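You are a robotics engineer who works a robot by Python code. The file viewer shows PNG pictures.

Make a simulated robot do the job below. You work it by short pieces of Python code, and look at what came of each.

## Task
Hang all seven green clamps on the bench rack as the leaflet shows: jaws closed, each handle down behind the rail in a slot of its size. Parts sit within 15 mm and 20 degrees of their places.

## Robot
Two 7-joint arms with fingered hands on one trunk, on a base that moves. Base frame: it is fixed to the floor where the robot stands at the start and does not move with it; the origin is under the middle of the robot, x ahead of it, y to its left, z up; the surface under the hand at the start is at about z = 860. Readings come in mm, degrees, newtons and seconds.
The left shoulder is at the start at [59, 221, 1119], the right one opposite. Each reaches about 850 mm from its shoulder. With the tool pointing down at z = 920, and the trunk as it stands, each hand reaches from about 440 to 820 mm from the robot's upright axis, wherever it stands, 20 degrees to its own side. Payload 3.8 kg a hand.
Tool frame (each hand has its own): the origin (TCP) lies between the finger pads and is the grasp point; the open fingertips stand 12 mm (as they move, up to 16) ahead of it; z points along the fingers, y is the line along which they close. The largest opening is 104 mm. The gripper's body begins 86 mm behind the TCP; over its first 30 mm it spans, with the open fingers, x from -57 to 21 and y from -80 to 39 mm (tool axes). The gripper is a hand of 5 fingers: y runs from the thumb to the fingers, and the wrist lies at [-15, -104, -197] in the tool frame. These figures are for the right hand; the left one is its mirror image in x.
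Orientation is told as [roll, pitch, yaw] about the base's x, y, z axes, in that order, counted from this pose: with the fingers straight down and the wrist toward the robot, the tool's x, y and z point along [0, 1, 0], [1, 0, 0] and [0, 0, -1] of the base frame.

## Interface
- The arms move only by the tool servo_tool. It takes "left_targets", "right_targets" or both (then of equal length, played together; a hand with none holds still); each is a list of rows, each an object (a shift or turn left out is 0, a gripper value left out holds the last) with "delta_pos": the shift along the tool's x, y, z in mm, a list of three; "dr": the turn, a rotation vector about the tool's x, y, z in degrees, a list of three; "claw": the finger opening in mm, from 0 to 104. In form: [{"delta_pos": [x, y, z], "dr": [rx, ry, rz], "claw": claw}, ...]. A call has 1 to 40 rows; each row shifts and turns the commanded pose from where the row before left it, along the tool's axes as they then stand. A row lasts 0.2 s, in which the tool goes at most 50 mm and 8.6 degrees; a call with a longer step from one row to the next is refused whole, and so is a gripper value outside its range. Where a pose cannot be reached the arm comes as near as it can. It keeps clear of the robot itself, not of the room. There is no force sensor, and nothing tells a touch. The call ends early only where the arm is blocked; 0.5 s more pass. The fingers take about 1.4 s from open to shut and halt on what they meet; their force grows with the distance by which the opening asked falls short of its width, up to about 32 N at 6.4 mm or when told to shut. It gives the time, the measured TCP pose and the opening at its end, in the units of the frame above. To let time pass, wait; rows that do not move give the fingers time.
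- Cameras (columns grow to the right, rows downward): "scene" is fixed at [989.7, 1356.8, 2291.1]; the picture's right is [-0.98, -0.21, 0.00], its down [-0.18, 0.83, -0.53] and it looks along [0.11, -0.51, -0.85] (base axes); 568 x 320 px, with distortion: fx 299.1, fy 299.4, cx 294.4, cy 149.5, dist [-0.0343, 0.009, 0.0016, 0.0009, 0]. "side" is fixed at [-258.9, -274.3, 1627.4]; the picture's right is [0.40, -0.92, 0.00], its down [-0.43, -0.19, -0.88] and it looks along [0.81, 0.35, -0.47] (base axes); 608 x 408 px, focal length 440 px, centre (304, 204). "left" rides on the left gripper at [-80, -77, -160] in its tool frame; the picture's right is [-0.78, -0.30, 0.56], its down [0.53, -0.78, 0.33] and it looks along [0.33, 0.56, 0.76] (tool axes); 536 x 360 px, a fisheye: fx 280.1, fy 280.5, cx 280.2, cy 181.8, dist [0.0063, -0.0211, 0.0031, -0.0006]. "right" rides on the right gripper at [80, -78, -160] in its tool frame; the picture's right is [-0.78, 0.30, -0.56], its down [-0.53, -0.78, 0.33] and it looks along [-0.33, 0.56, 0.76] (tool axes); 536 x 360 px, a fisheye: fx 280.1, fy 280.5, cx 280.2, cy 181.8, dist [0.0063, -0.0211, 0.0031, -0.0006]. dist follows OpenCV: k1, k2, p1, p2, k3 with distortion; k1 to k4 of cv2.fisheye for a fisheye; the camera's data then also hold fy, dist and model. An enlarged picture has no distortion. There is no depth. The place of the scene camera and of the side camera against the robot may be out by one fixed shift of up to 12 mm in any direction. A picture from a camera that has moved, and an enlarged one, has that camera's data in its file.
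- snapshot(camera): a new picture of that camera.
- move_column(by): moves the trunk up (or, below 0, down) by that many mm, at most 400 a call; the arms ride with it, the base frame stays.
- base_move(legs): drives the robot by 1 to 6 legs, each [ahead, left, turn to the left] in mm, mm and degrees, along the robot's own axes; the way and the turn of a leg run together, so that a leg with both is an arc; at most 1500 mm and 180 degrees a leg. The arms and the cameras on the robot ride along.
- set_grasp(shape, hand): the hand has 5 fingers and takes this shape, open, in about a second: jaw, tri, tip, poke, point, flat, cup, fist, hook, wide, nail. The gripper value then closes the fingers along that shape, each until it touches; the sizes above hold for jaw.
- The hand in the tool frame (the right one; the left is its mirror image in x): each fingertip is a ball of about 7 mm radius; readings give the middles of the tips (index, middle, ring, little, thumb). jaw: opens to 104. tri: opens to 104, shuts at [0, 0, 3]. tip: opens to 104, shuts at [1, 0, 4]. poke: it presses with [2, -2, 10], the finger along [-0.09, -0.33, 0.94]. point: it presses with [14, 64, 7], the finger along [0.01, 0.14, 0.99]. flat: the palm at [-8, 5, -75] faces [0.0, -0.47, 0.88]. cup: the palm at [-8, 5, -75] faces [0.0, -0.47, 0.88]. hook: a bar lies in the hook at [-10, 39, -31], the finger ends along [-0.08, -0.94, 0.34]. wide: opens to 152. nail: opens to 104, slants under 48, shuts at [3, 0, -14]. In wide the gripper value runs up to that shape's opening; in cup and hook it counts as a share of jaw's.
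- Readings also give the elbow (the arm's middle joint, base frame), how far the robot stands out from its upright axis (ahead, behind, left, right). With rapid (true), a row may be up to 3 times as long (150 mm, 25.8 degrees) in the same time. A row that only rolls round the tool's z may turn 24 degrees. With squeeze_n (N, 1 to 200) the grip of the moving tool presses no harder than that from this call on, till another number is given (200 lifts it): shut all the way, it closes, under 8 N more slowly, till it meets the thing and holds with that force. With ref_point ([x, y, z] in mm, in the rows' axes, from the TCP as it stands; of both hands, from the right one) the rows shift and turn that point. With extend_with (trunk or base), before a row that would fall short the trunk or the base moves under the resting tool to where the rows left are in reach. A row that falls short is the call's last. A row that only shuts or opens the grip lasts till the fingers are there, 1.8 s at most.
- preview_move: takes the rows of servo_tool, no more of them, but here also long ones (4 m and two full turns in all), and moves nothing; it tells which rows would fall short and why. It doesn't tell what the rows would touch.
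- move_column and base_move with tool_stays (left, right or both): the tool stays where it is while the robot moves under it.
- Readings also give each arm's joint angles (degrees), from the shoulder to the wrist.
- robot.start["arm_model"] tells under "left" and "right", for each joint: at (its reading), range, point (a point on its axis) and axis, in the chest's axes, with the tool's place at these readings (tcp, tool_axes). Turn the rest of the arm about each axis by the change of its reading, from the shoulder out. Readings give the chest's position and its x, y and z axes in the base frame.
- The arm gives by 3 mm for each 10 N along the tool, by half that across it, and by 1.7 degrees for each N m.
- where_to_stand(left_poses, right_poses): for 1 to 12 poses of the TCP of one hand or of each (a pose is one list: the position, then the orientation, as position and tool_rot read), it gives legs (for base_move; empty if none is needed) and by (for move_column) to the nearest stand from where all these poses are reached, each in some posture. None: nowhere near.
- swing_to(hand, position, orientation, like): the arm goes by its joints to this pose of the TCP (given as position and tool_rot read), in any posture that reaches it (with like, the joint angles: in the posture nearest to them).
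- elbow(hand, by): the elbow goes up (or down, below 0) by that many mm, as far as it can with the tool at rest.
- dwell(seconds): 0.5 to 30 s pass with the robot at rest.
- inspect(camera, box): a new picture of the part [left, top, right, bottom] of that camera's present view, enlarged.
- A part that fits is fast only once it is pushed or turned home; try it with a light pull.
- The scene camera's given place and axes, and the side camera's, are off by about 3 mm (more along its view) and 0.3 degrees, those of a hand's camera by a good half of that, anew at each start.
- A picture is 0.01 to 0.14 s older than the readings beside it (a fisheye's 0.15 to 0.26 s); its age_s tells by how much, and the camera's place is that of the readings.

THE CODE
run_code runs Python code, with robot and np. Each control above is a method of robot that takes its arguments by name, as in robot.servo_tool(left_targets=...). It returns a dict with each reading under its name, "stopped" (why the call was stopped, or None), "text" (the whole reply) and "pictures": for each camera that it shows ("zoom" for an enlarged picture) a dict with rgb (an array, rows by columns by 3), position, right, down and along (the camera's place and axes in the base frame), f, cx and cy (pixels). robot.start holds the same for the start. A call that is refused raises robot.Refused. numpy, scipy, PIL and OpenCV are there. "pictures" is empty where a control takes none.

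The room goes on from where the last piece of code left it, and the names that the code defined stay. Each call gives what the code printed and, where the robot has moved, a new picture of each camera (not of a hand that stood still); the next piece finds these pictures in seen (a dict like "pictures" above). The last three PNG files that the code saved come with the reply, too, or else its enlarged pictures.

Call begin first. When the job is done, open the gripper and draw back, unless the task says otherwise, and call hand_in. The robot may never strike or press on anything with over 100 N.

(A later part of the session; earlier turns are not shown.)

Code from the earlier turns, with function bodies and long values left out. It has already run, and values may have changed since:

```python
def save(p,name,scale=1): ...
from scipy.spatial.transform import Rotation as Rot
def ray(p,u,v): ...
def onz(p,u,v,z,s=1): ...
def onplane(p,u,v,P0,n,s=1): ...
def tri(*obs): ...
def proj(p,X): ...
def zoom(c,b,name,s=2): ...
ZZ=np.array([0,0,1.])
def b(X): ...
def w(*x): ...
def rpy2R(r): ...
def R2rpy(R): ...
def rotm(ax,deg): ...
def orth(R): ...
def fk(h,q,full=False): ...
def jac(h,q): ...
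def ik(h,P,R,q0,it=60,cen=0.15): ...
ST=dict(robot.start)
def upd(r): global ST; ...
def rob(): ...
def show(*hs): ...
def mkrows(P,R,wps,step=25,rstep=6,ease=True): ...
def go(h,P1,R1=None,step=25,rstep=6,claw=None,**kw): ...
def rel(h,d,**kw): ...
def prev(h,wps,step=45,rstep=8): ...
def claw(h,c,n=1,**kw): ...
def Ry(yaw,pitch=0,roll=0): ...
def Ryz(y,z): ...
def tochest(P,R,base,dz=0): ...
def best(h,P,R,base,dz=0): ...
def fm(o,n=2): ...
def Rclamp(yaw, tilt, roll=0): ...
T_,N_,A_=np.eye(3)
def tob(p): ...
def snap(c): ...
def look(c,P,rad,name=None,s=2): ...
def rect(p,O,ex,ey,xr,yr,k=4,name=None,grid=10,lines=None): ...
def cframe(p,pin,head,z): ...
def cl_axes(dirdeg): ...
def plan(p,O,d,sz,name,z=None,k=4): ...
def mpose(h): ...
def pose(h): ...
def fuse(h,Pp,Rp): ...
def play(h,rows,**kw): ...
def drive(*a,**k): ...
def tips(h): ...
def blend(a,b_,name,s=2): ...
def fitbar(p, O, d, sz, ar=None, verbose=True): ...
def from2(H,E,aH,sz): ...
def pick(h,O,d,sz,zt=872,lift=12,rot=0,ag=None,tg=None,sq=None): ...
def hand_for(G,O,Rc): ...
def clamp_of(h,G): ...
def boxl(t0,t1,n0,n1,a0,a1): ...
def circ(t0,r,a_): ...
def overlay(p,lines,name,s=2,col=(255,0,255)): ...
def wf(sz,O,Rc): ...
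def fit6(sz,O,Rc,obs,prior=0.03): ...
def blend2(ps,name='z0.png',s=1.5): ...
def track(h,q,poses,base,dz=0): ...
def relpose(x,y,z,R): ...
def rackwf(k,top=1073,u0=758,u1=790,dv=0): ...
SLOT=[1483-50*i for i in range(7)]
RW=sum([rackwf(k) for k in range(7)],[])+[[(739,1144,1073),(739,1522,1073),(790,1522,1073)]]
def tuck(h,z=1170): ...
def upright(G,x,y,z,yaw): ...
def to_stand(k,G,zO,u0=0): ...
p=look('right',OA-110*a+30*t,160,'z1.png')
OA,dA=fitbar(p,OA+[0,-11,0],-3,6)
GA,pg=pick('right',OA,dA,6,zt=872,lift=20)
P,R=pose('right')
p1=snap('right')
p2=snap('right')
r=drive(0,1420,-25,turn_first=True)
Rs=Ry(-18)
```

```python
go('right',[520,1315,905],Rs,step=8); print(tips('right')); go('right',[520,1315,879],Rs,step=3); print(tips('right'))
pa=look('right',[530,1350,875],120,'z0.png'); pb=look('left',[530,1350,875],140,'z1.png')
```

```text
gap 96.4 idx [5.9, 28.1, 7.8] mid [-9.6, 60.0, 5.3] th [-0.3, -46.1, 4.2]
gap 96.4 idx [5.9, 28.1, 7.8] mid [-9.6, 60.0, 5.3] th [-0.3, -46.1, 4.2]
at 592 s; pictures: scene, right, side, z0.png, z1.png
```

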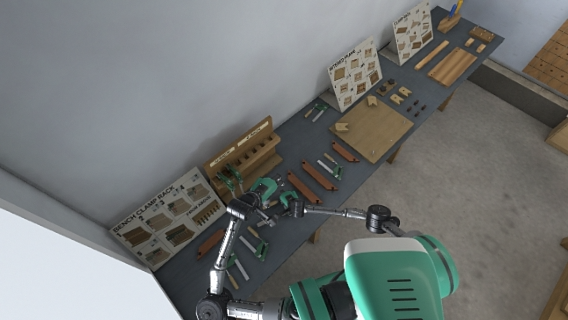

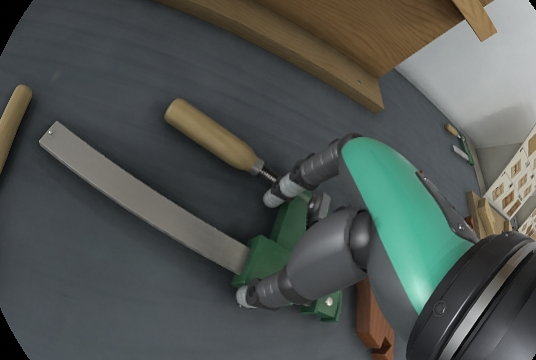

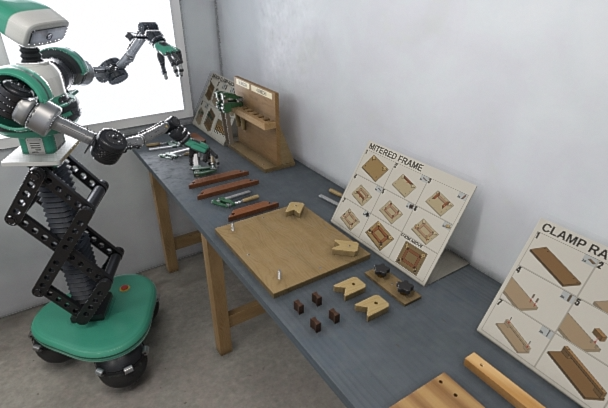

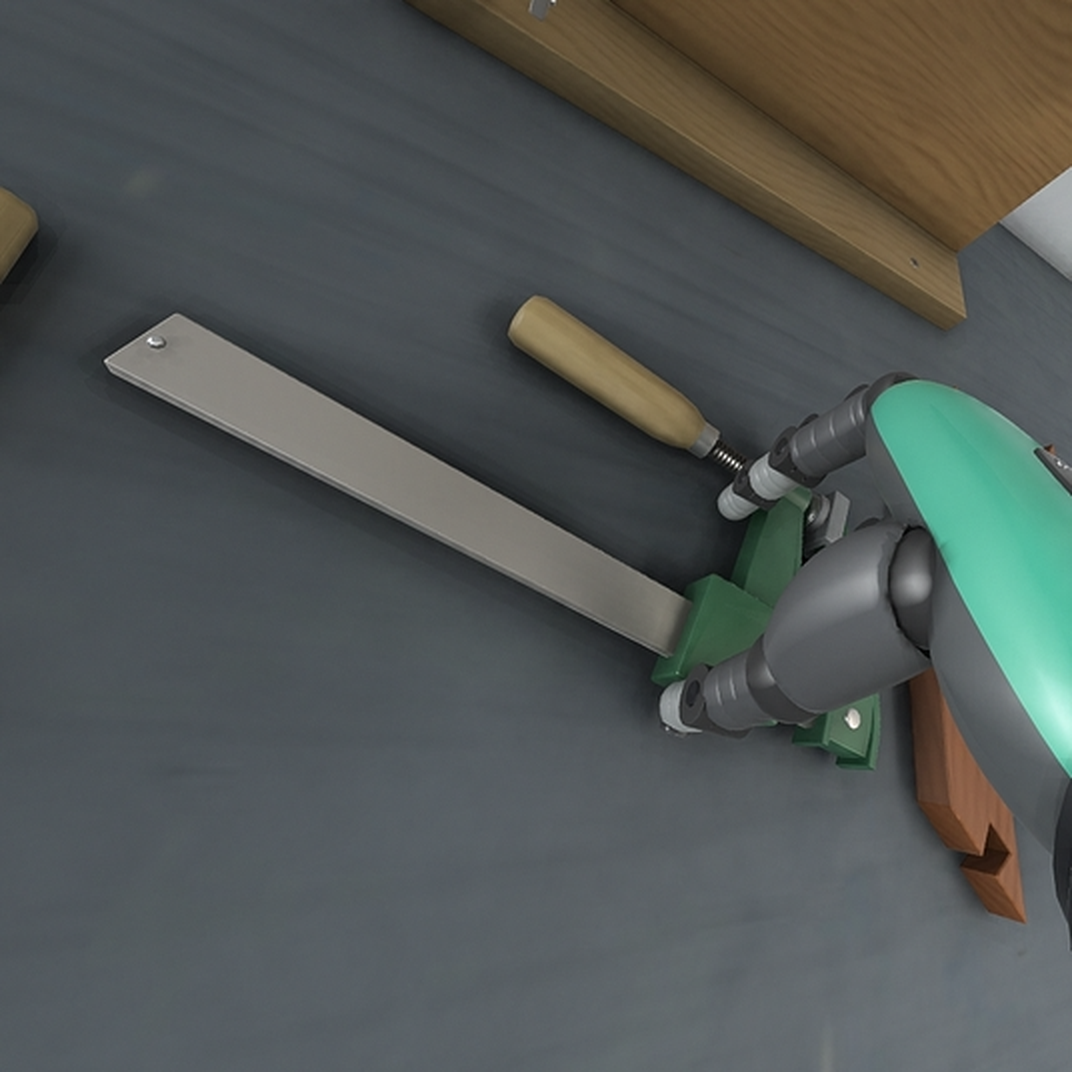

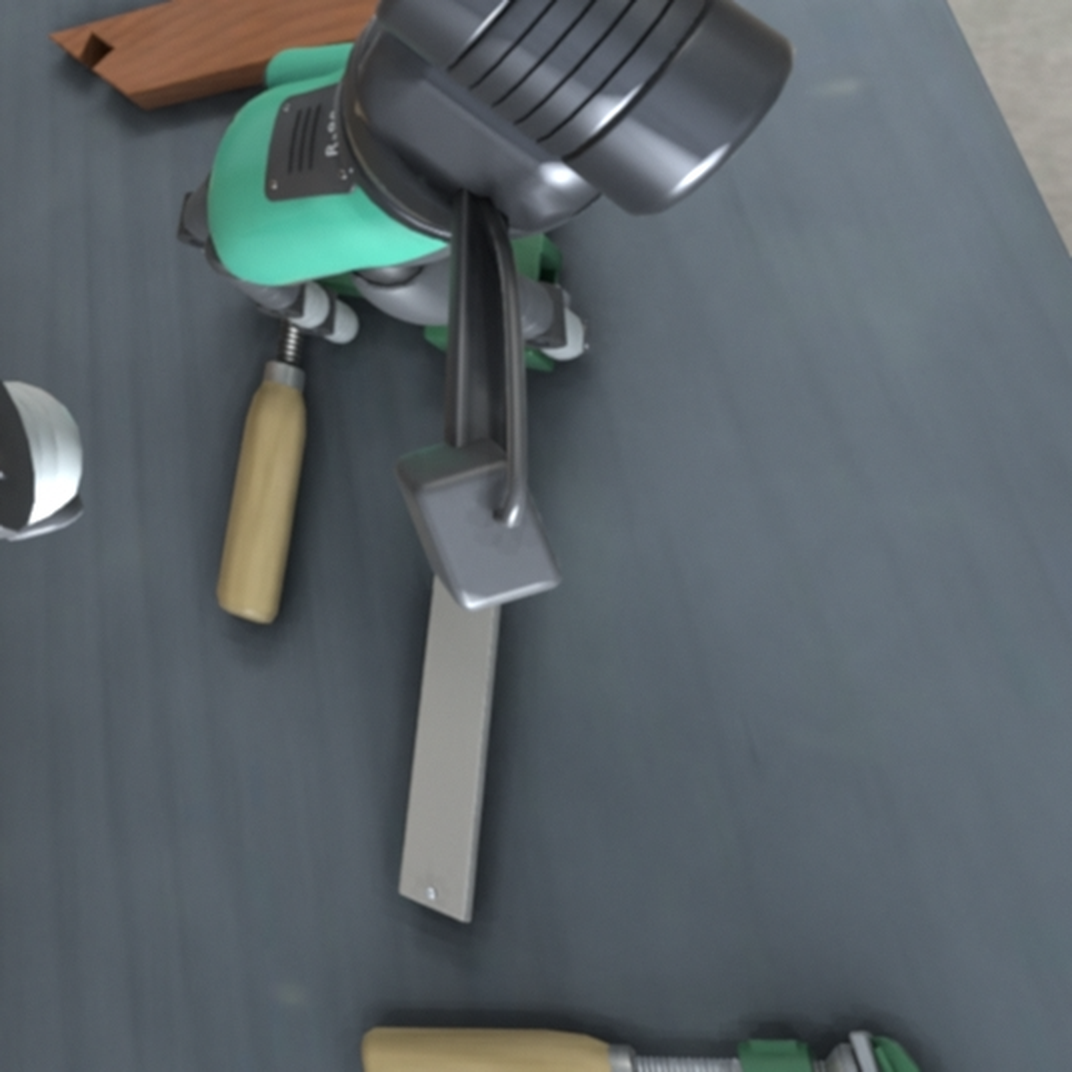

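```python
go('right',[520,1315,877],Rs,step=2)
claw('right',90,n=2); print(tips('right')); claw('right',100,n=2); print(tips('right')); 
rel('right',[0,0,25],step=4); print(tips('right')); claw('right',104,n=1); rel('right',[0,0,80],step=15); upd(robot.dwell(seconds=0.5))
OA=np.array([465,1252,870.]); dA=-108; t,a=cl_axes(dA)
p=look('right',OA-110*a+30*t,160); plan(p,OA,dA,6,'z0.png',k=3)
```

```text
gap 96.4 idx [5.9, 28.1, 7.8] mid [-9.6, 60.0, 5.3] th [-1.1, -45.7, 4.8]
gap 96.3 idx [7.0, 32.7, 8.1] mid [-9.3, 60.8, 5.5] th [0.7, -50.3, 4.2]
gap 97.5 idx [8.0, 56.9, 3.0] mid [-8.9, 57.2, 4.0] th [0.7, -58.0, 2.6]
at 605 s; pictures: scene, right, side, z0.png
```

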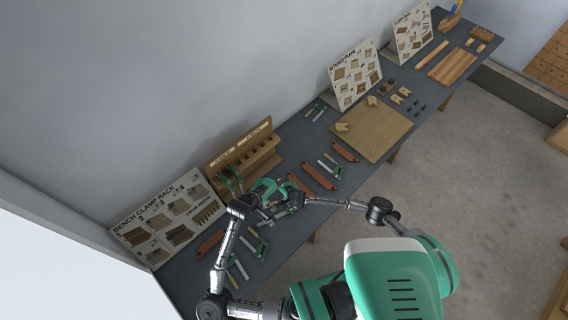

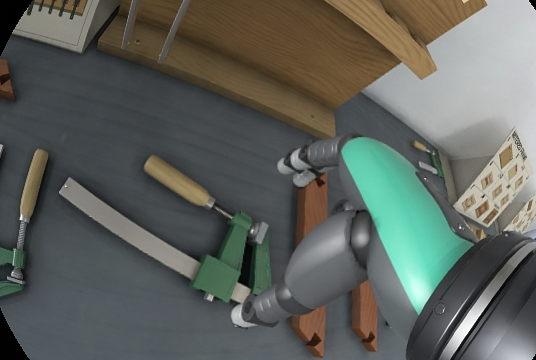

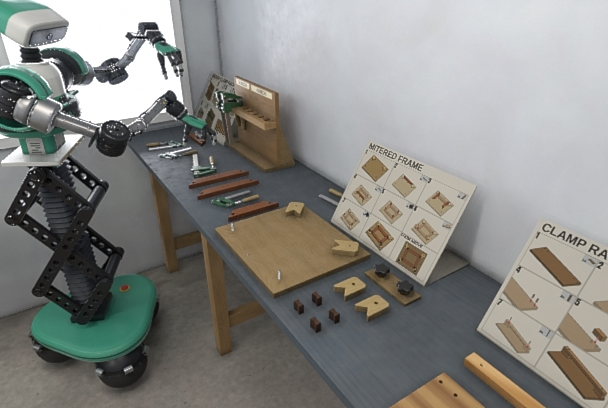

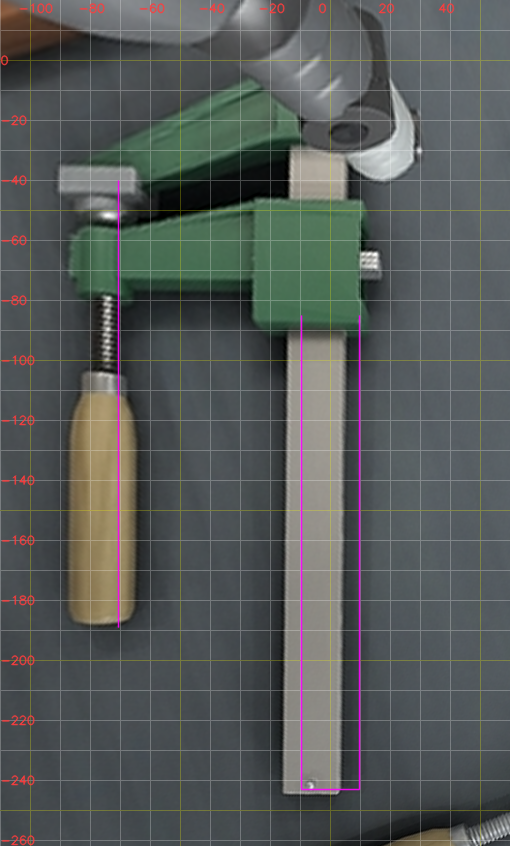

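```python
OA,dA=fitbar(p,OA+4.5*t-2*a,dA,6)
rel('right',[-20,-60,120],step=25)
go('right',*relpose(400,-330,1250,Ry(60,-10)),step=30)
r=drive(-15,1200,-25); r=drive(-15,1200,10); print(rob())
t,a=cl_axes(dA); PG=OA-77*a+33*t; PG[2]=872; RG=Ryz(t,-ZZ)
go('left',PG+[0,0,200],RG,step=30,claw=104); go('left',PG+[0,0,95],RG,step=20); upd(robot.dwell(seconds=0.5))
p=look('left',OA-90*a+30*t,150); plan(p,OA,dA,6,'z0.png',z=872,k=3.5); show()
```

```text
fit [ 469.5 1253.3  870. ] dir -108.6 rms 0.10
[ -16.1 1199.1    9.9]
t 623.3 robot [ -16.1 1199.1    9.8] chest [ -36.8 1197.2 1275.6] travel [-346.0, 110.0] out [629.0, 361.0, 401.0, 565.0]
left [ 525.7 1315.7  966.8] rpy [  0.    0.  -18.6] gap 98.1 q [ 56.  26. -62.  89.  42. -66.  26.] elbow [ 174. 1565. 1125.]
right [ 438.1  946.8 1250.2] rpy [  0.2 -10.   70.1] gap 94.9 q [ 37.  71.   3. 104. 112. -93. -31.] elbow [ 168.  728. 1215.]
at 624 s; pictures: scene, right, left, side, z0.png
```

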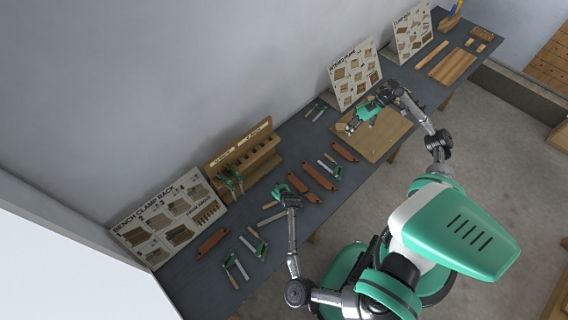

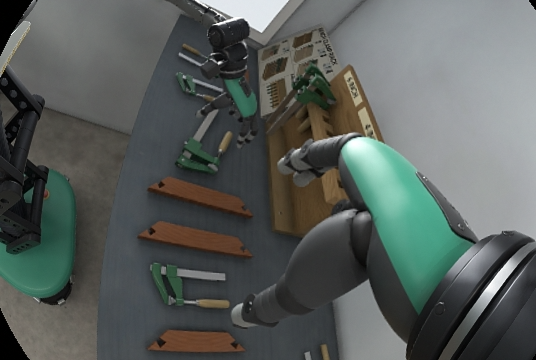

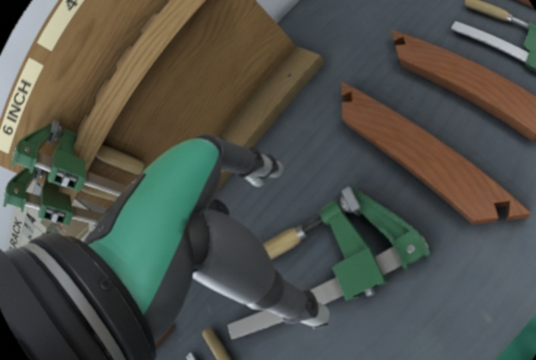

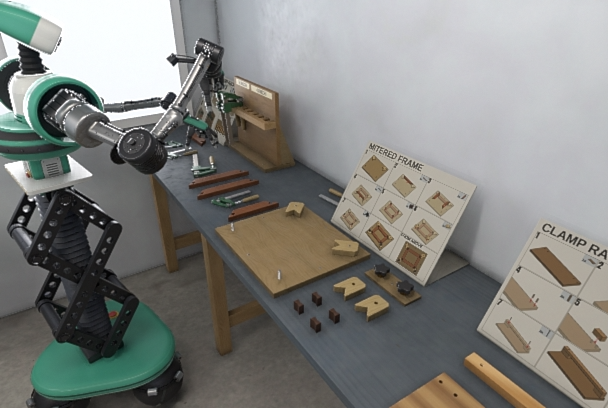

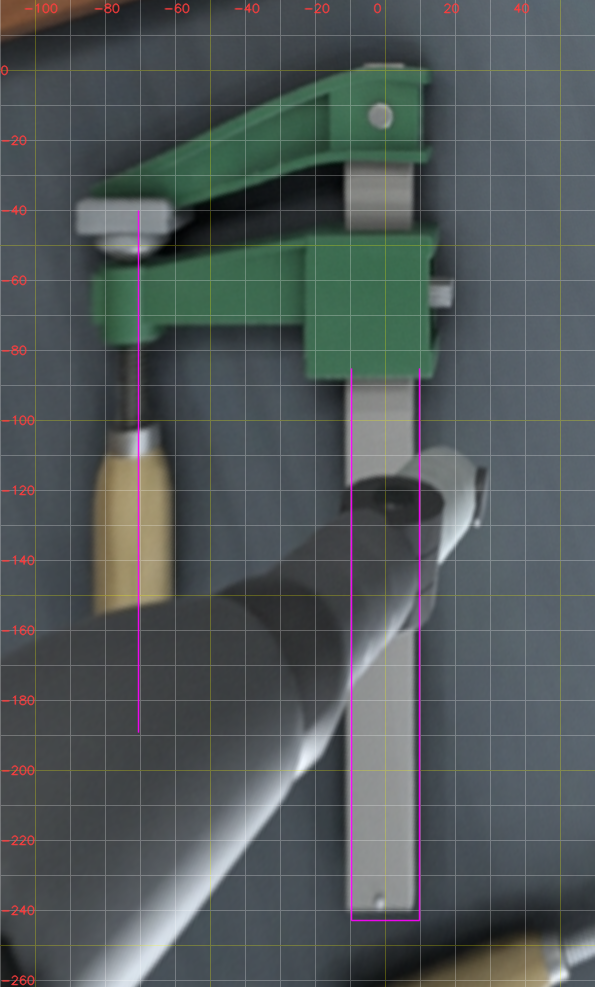

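```python
upd(robot.set_grasp(shape='jaw',hand='right')); claw('right',42,n=2)
OA=OA+1.5*t-1*a
G,pg=pick('left',OA,dA,6,zt=871,lift=20)
```

```text
[ 0.1 -0.2  0. ] gap 98.1 idx [-8.3, 56.8, 3.3] mid [8.5, 59.6, 4.7] th [0.1, -60.3, 0.7]
gap 91.3 idx [-8.7, 57.1, 3.1] mid [8.1, 51.3, 5.0] th [-0.3, -50.8, 3.4]
gap 91.4 idx [-8.7, 57.1, 3.1] mid [8.1, 51.3, 5.0] th [-0.3, -50.8, 3.4]
at 637 s; pictures: scene, right, left, side, z0.png
```

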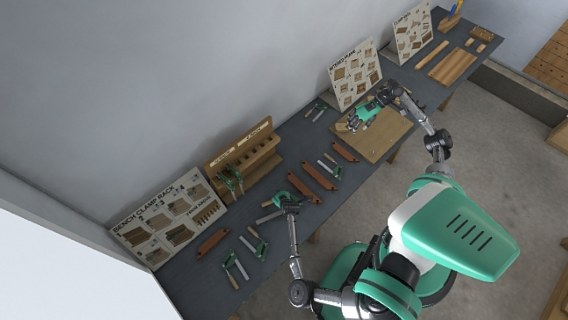

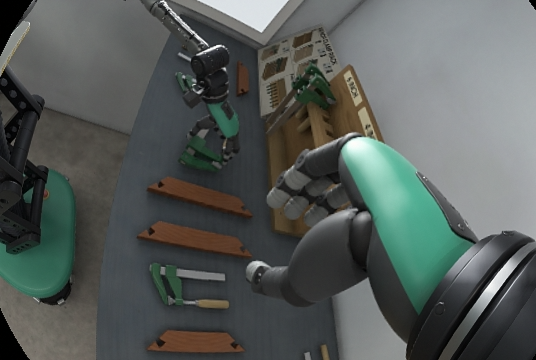

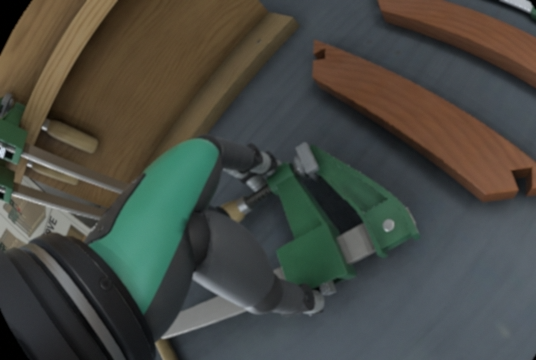

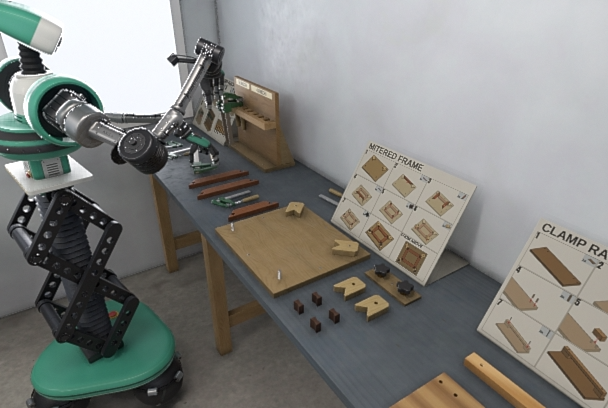

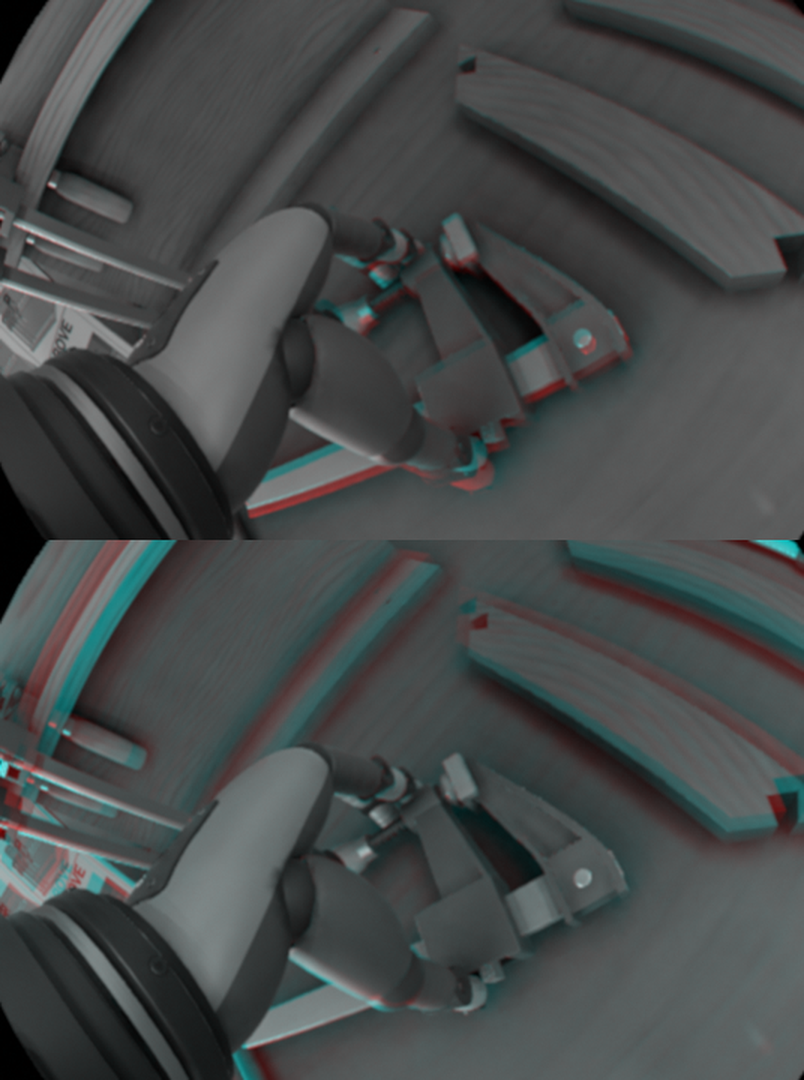

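```python
rel('left',[-10,0,120],step=12)
go('left',*upright(G,450,20,1165,-20),step=12,rstep=4); print(tips('left'))
k=2; to_stand(k,G,1140)
O,Rc=clamp_of('left',G)
TL=20
def Rtop(Rc,tl): return Rc@Ryz(N_,-A_*np.cos(np.radians(tl))+T_*np.sin(np.radians(tl)))
R2=Rtop(Rc,TL)
go('right',O+Rc@[-20,-120,110],R2,step=25); go('right',O+Rc@[-10,-40,70],R2,step=15); upd(robot.dwell(seconds=0.5))
pl=look('left',O+Rc@[35,0,-70],110); pr=look('right',O+Rc@[25,0,-100],130)
overlay(pl,wf(6,O,Rc),'z0.png'); overlay(pr,wf(6,O,Rc),'z1.png'); show()
```

```text
gap 88.8 idx [-7.8, 55.2, 3.8] mid [10.6, 50.2, 5.4] th [1.4, -50.7, 2.7]
None
gap 88.8 idx [-8.0, 56.5, 3.9] mid [10.6, 50.2, 5.4] th [1.6, -51.8, 2.8]
t 660.1 robot [   3.4 1316.    48.3] chest [ -12.2 1300.5 1276.7] travel [-347.0, 110.0] out [535.0, 387.0, 324.0, 572.0]
left [ 467.9 1506.9 1063.7] rpy [-90.2  -0.   28.6] gap 88.8 q [ 29.   2. -43.  81.  95. -32.  18.] elbow [ -42. 1585. 1025.]
right [ 449.3 1449.7 1210.1] rpy [-20.    0.  118.3] gap 41.7 q [ 40.  70.  -7. 126.  96. -84. -32.] elbow [ 442. 1067. 1212.]
at 660 s; pictures: scene, right, left, side, z0.png, z1.png
```

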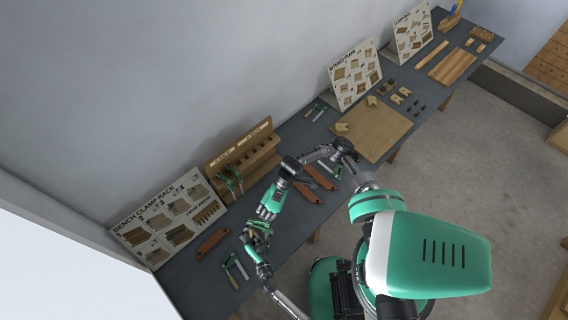

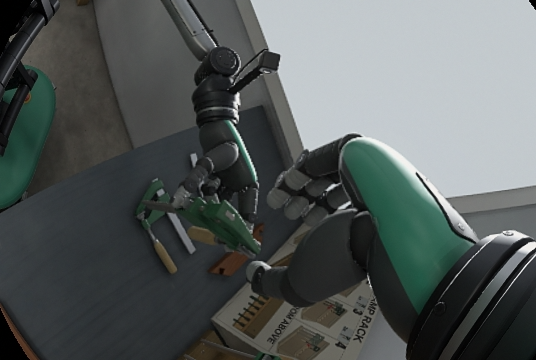

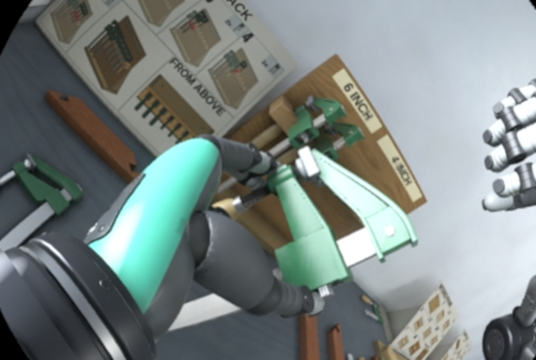

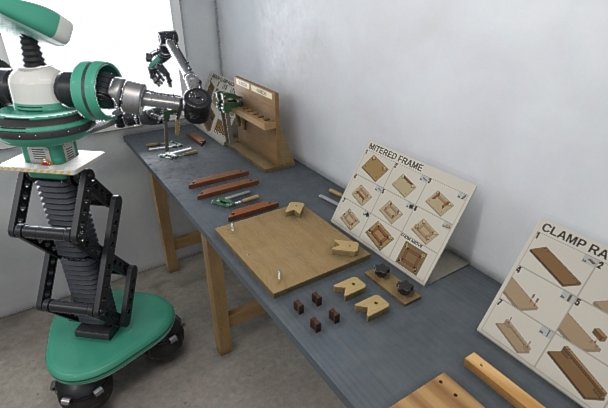

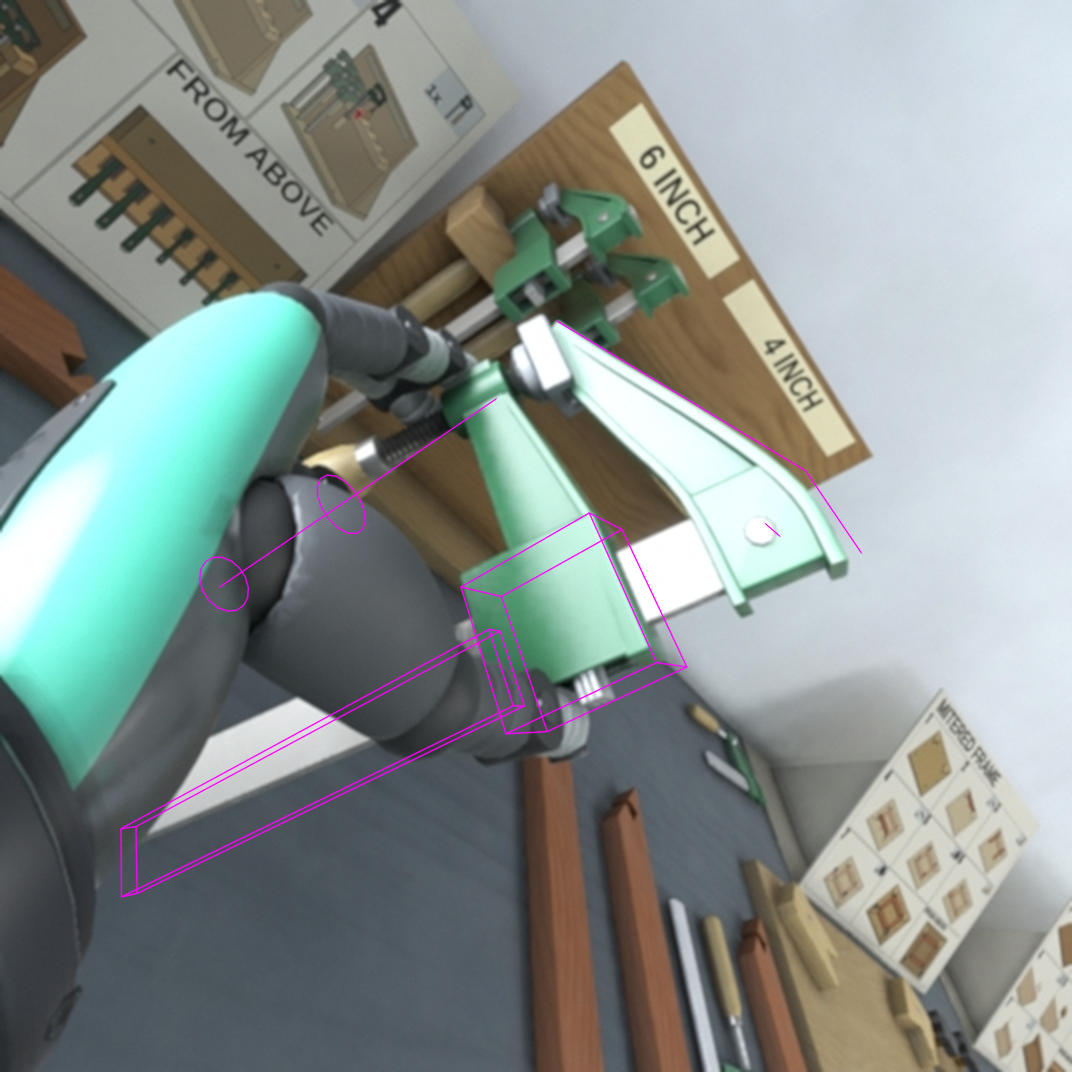

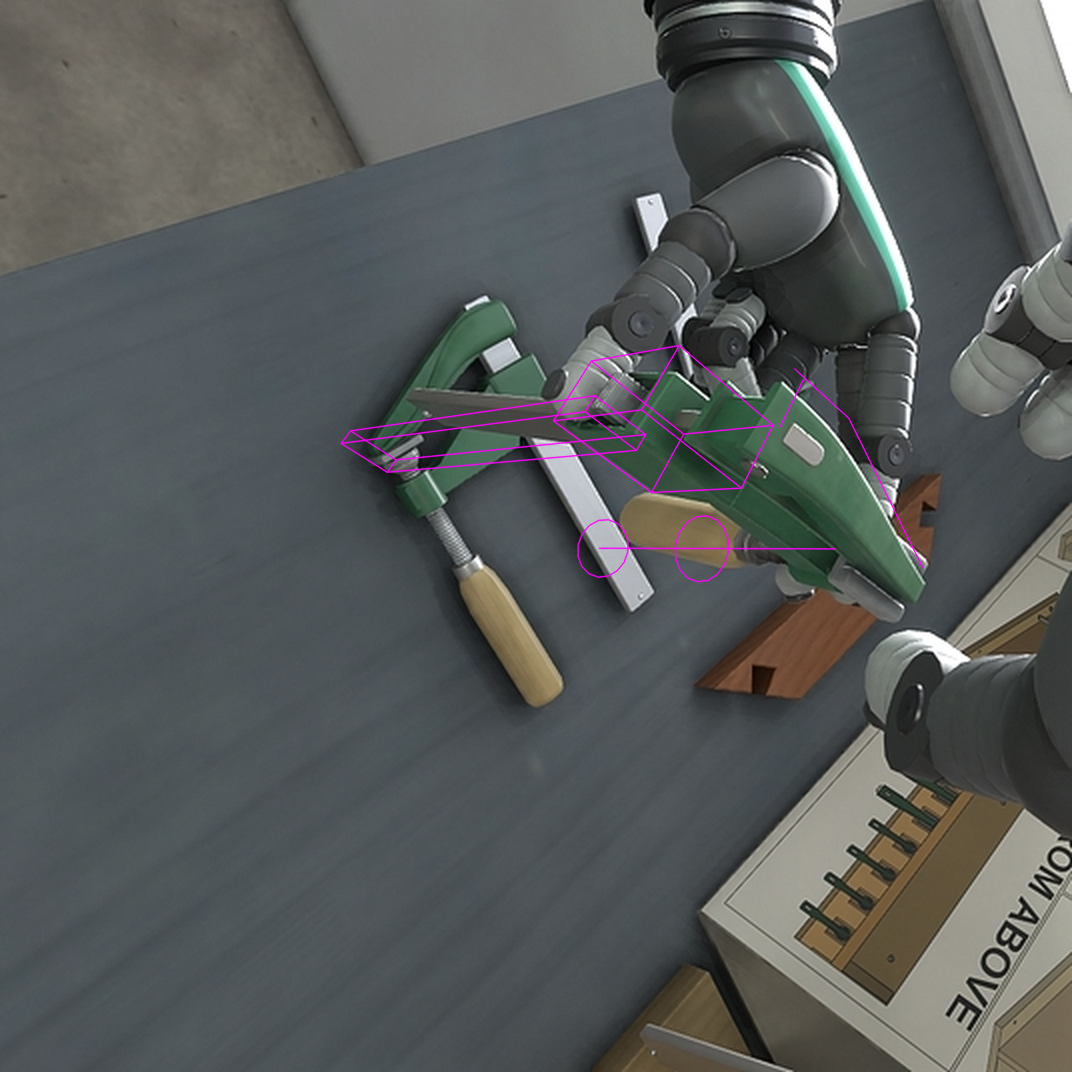

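```python
obs=[(pl,'riv+',760,530),(pl,'fer',372,456),(pl,'tab',596,690),(pr,'top',803,444),(pr,'riv-',760,469),(pr,'hc',641,519),(pr,'fer',743,549),(pr,(0,0,-242),431,405)]
O1,R1=fit6(6,O,Rc,obs); print(np.degrees(Rot.from_matrix(Rc.T@R1).as_rotvec()))
P,R=pose('left'); G=(R.T@(O1-P),R.T@R1)
go('left',*hand_for(G,O,Rc),step=5,rstep=2); print(tips('left'))
O,Rc=clamp_of('left',G); R2=Rtop(Rc,TL); P2=O+Rc@[17,0,-55]
go('right',P2-80*R2[:,2]+Rc@[0,-3,0],R2,step=10); upd(robot.dwell(seconds=0.5))
pl=look('left',O+Rc@[25,0,-50],110); pr=look('right',O+Rc@[25,0,-80],100)
overlay(pl,wf(6,O,Rc),'z0.png'); overlay(pr,wf(6,O,Rc),'z1.png')
```

```text
O [ 447.2 1480.7 1137. ] rpy [ 9.2 -1.1 26.4] res [1.1 1.4 2.4 1.2 0.6 1.  2.5 0.4]
[ 9.2 -1.2 -1.8]
gap 88.8 idx [-8.0, 56.5, 3.9] mid [10.5, 49.3, 5.1] th [1.6, -51.8, 2.8]
at 664 s; pictures: scene, right, left, side, z0.png, z1.png
```

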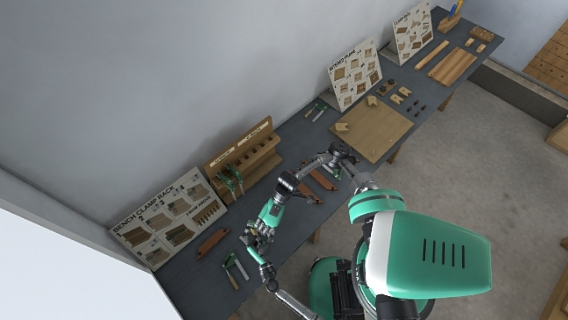

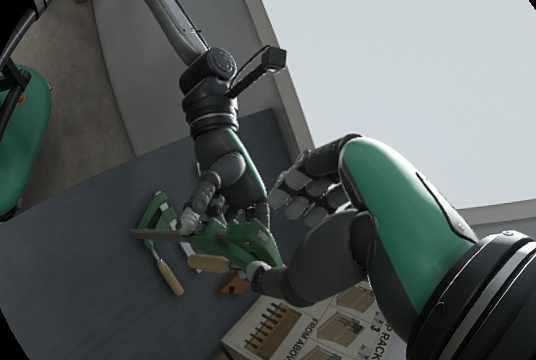

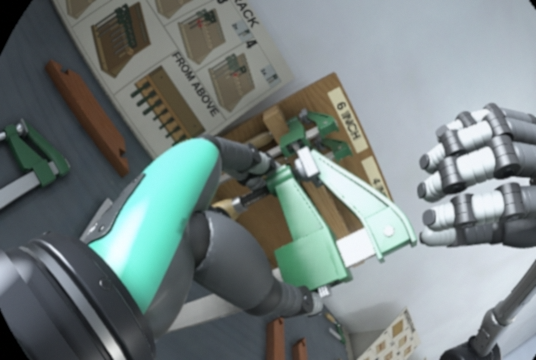

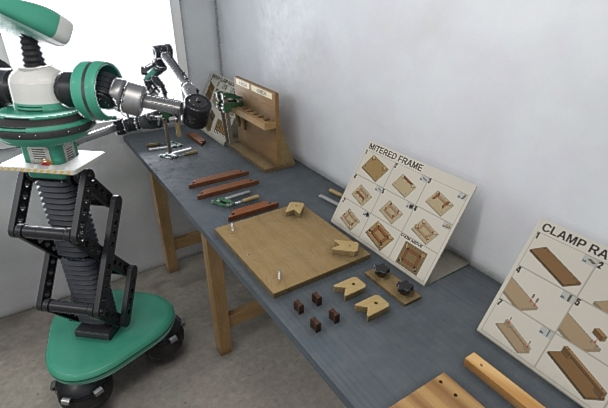

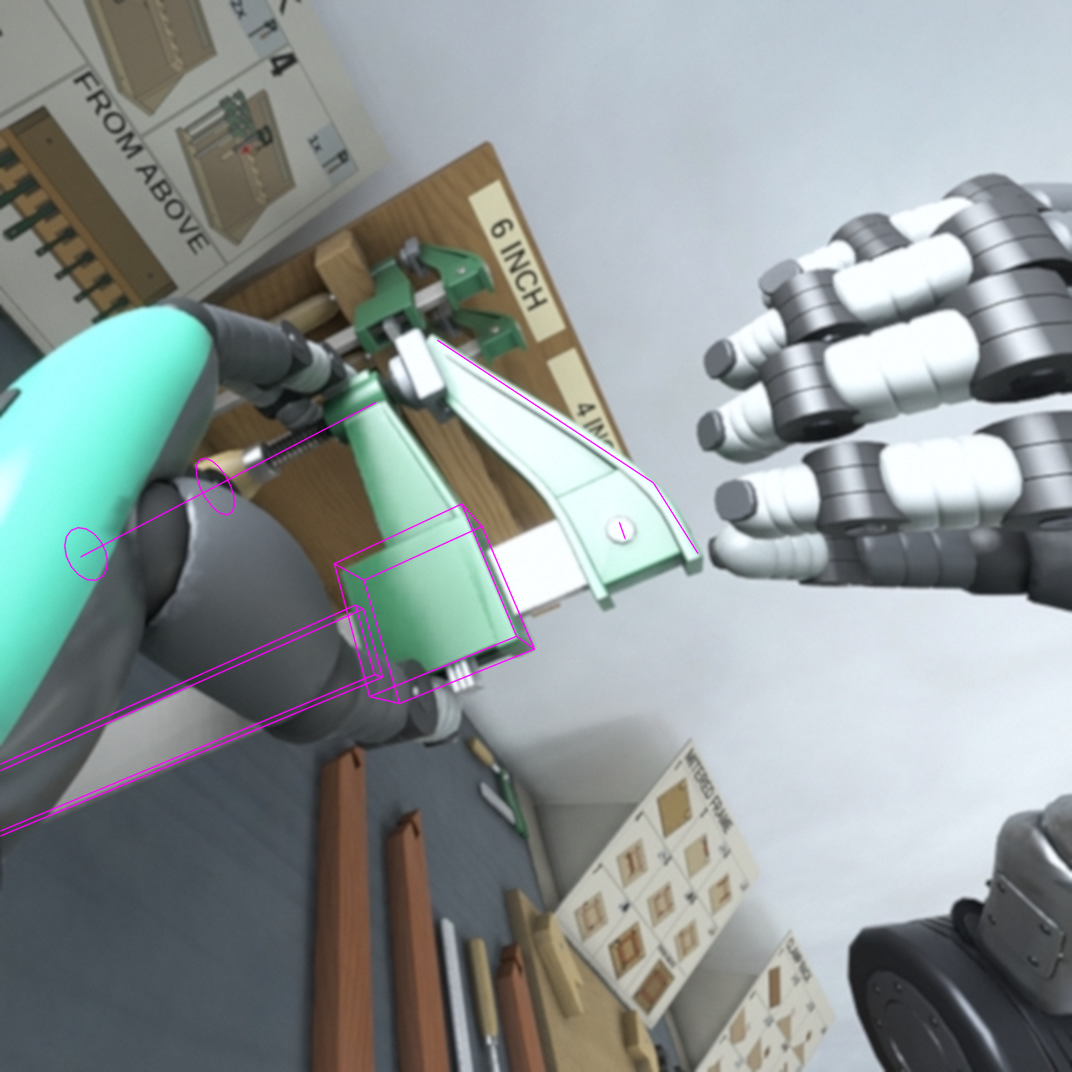

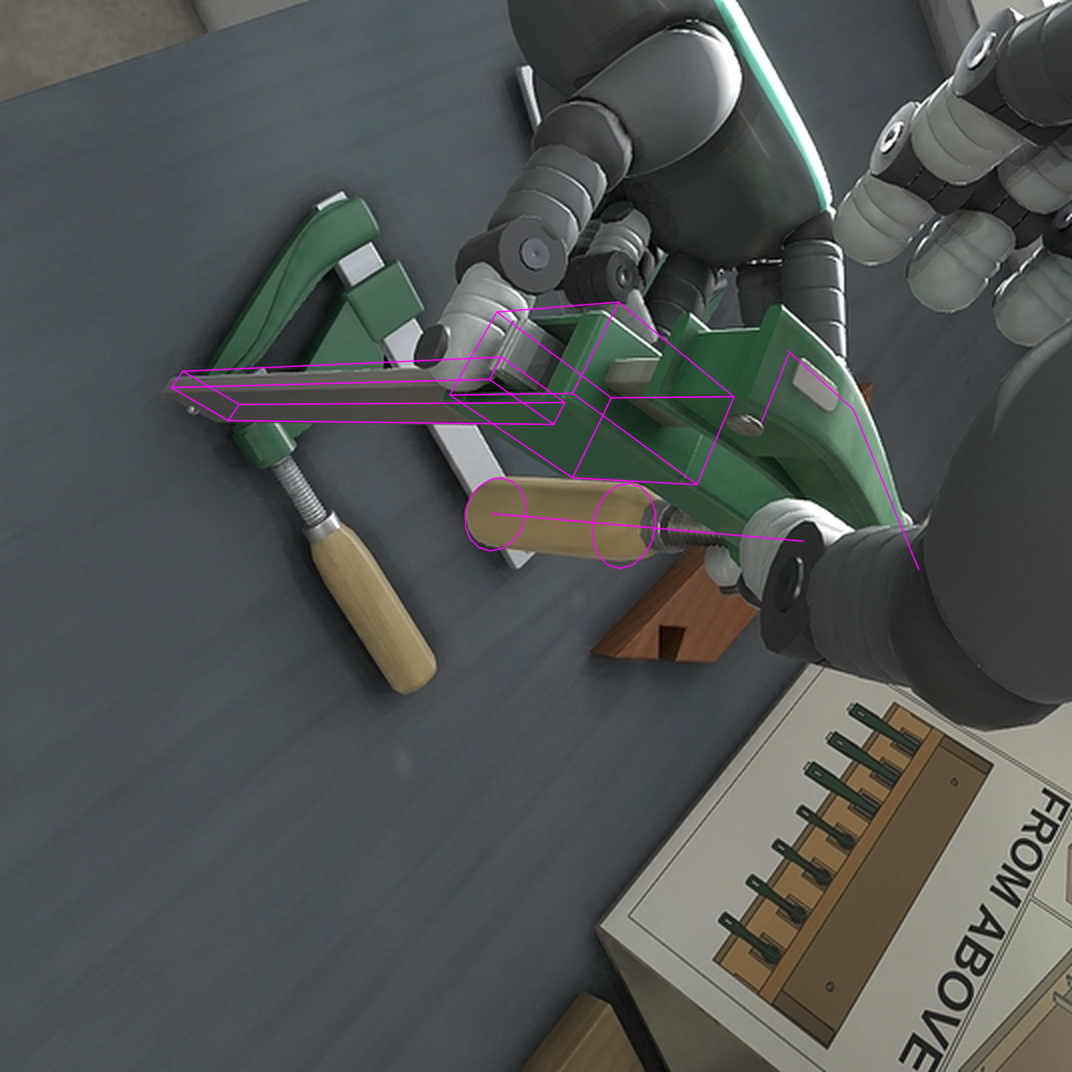

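```python
P2=O+Rc@[16,-1,-56]
go('right',P2-30*R2[:,2],R2,step=8); go('right',P2,R2,step=5); print(pose('right')[0]-P2)
pa=snap('left')
claw('right',24,n=2); claw('right',0,n=4,squeeze_n=22); print(ST['right_fingertips'],tips('right'),tips('left'))
pl=look('left',O+Rc@[25,0,-50],90); pr=look('right',O+Rc@[25,0,-60],90)
overlay(pl,wf(6,O,Rc),'z0.png'); overlay(pr,wf(6,O,Rc),'z1.png')
```

```text
[-0.1 -0.1  0.5]
[[4.7, 13.3, 4.0], [-11.3, 11.4, 4.5], [-27.8, 8.6, 0.3], [-43.7, 10.9, -11.7], [0.5, -13.9, 2.6]] gap 10.5 idx [4.7, 13.3, 4.0] mid [-11.3, 11.4, 4.5] th [0.5, -13.9, 2.6] gap 88.5 idx [-7.4, 56.3, 4.1] mid [10.5, 49.3, 5.1] th [1.4, -51.3, 2.7]
at 672 s; pictures: scene, right, side, z0.png, z1.png
```

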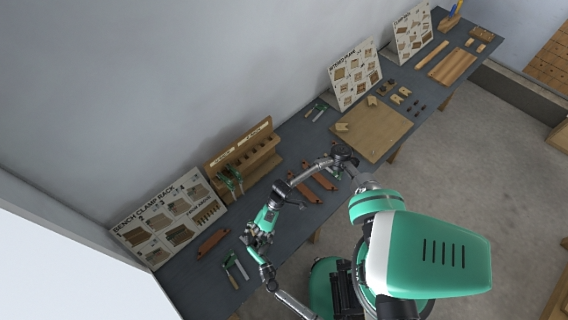

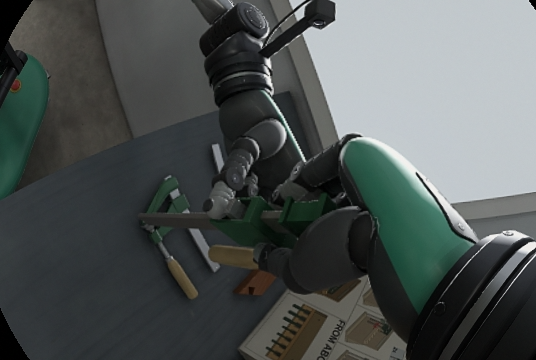

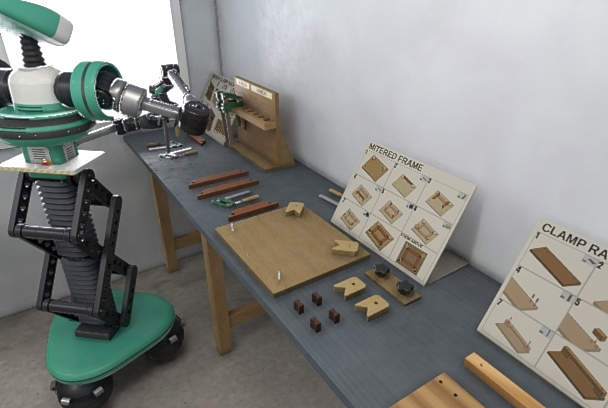

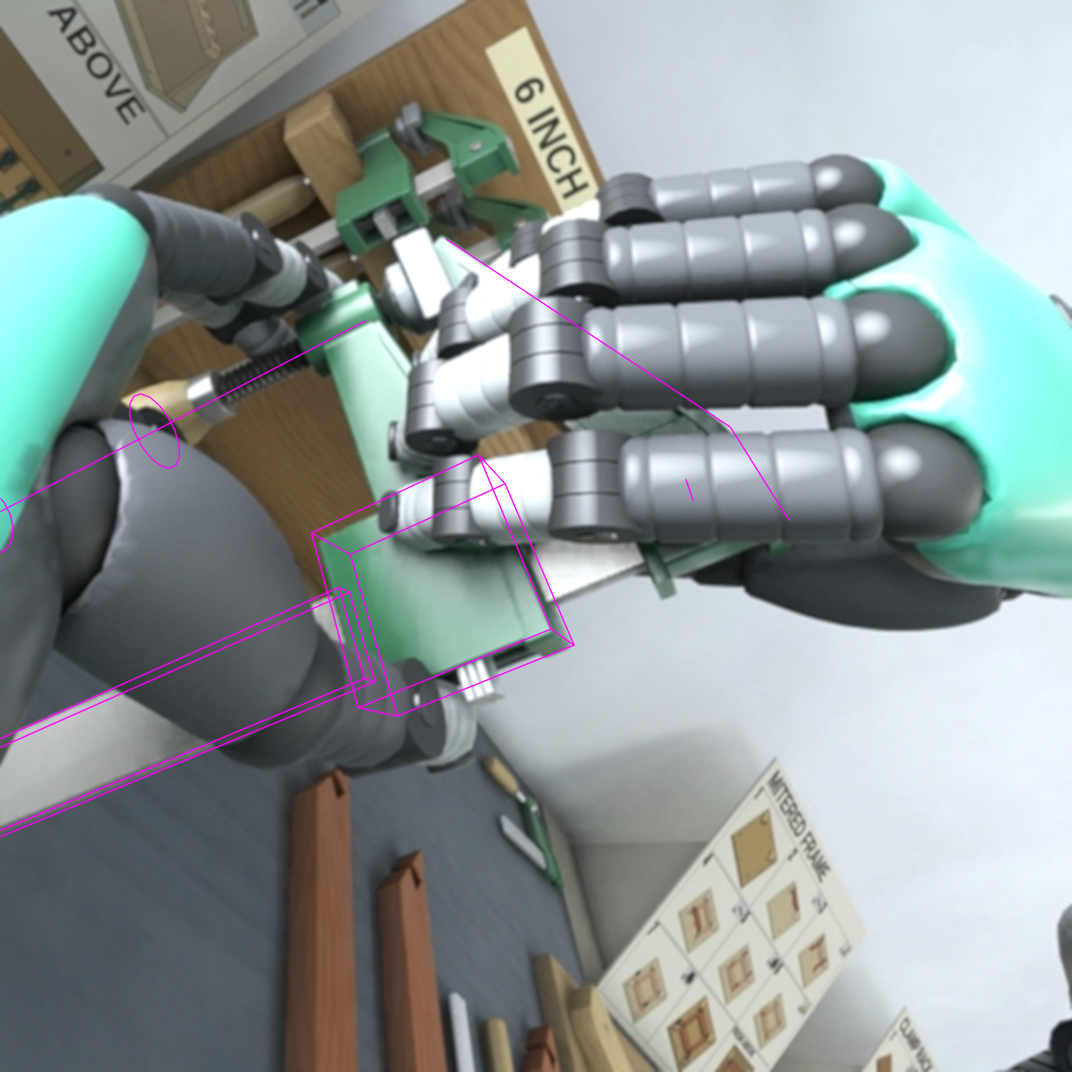

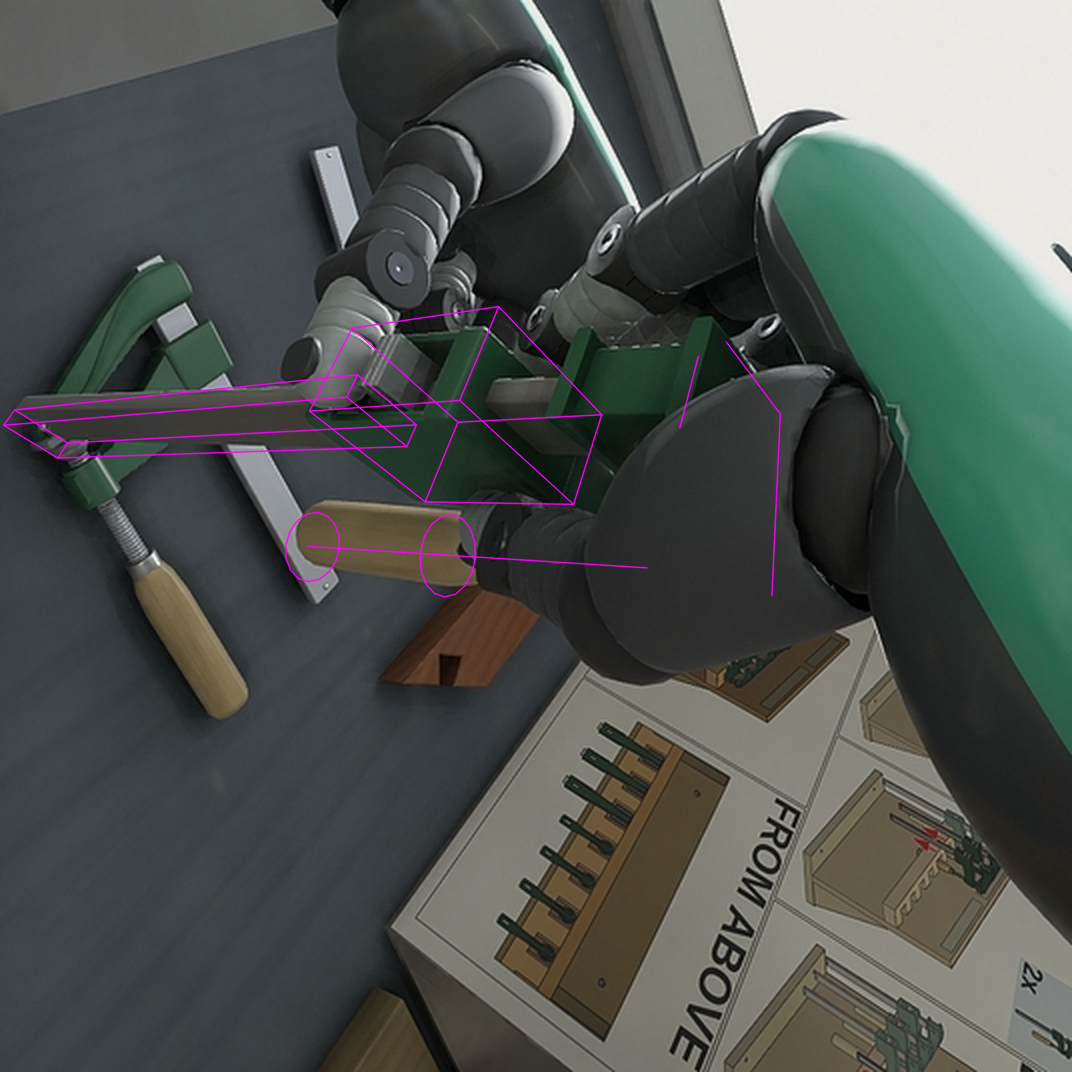

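```python
def release_left(w):
    claw('left',w-8,n=2); claw('left',w,n=3); upd(robot.dwell(seconds=1))
    t_,n_=Rc[:,0],Rc[:,1]
    rel('left',2.5*t_,step=3); rel('left',30*n_,step=4); print(tips('right')); rel('left',70*n_,step=10)
release_left(104)
P,R=pose('right'); G2=(R.T@(O-P),R.T@Rc)
def seat(sz,k,yaw,dv=0,roll=0):
    ts=71 if sz==6 else 57.5; au=-72 if sz==6 else -64
    Rr=rotm(ZZ,yaw)@rotm([1,0,0],roll)
    return np.array([774,SLOT[k]-2.3+dv,1073])-Rr@[ts,0,au],Rr
Pf,Rf=hand_for(G2,*seat(6,k,12)); print(Pf,R2rpy(Rf))
print(prev('right',[(P+[20,-30,130],R),(Pf+[-60,0,135],Rf),(Pf+[0,0,122],Rf),(Pf,Rf)]))
go('right',P+[20,-30,130],R,step=12)
go('right',Pf+[-60,0,135],Rf,step=12,rstep=3)
upd(robot.dwell(seconds=1)); print(tips('right'))
Oc,Rcc=clamp_of('right',G2)
pl=look('left',Oc+Rcc@[35,0,-130],160); pr=look('right',Oc+Rcc@[35,0,-120],120)
overlay(pl,wf(6,Oc,Rcc),'z0.png'); overlay(pr,wf(6,Oc,Rcc)+RW,'z1.png')
```

```text
gap 8.9 idx [4.7, 14.6, 3.9] mid [-9.9, 11.5, 4.6] th [0.2, -15.5, 2.4]
[ 720.  1368.3 1090.2] [-19.9   0.  102. ]
every row is in reach
right fingertips at the last pose, as now bent (base frame): [[1352.0, 767.0, 1085.0], [1364.0, 759.0, 1090.0], [1376.0, 750.0, 1099.0], [1388.0, 749.0, 1116.0], [1346.0, 738.0, 1087.0]]
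gap 8.8 idx [1.2, 14.5, 3.7] mid [-11.2, 11.2, 3.0] th [-0.9, -15.4, 3.6]
at 691 s; pictures: scene, right, left, side, z0.png, z1.png
```

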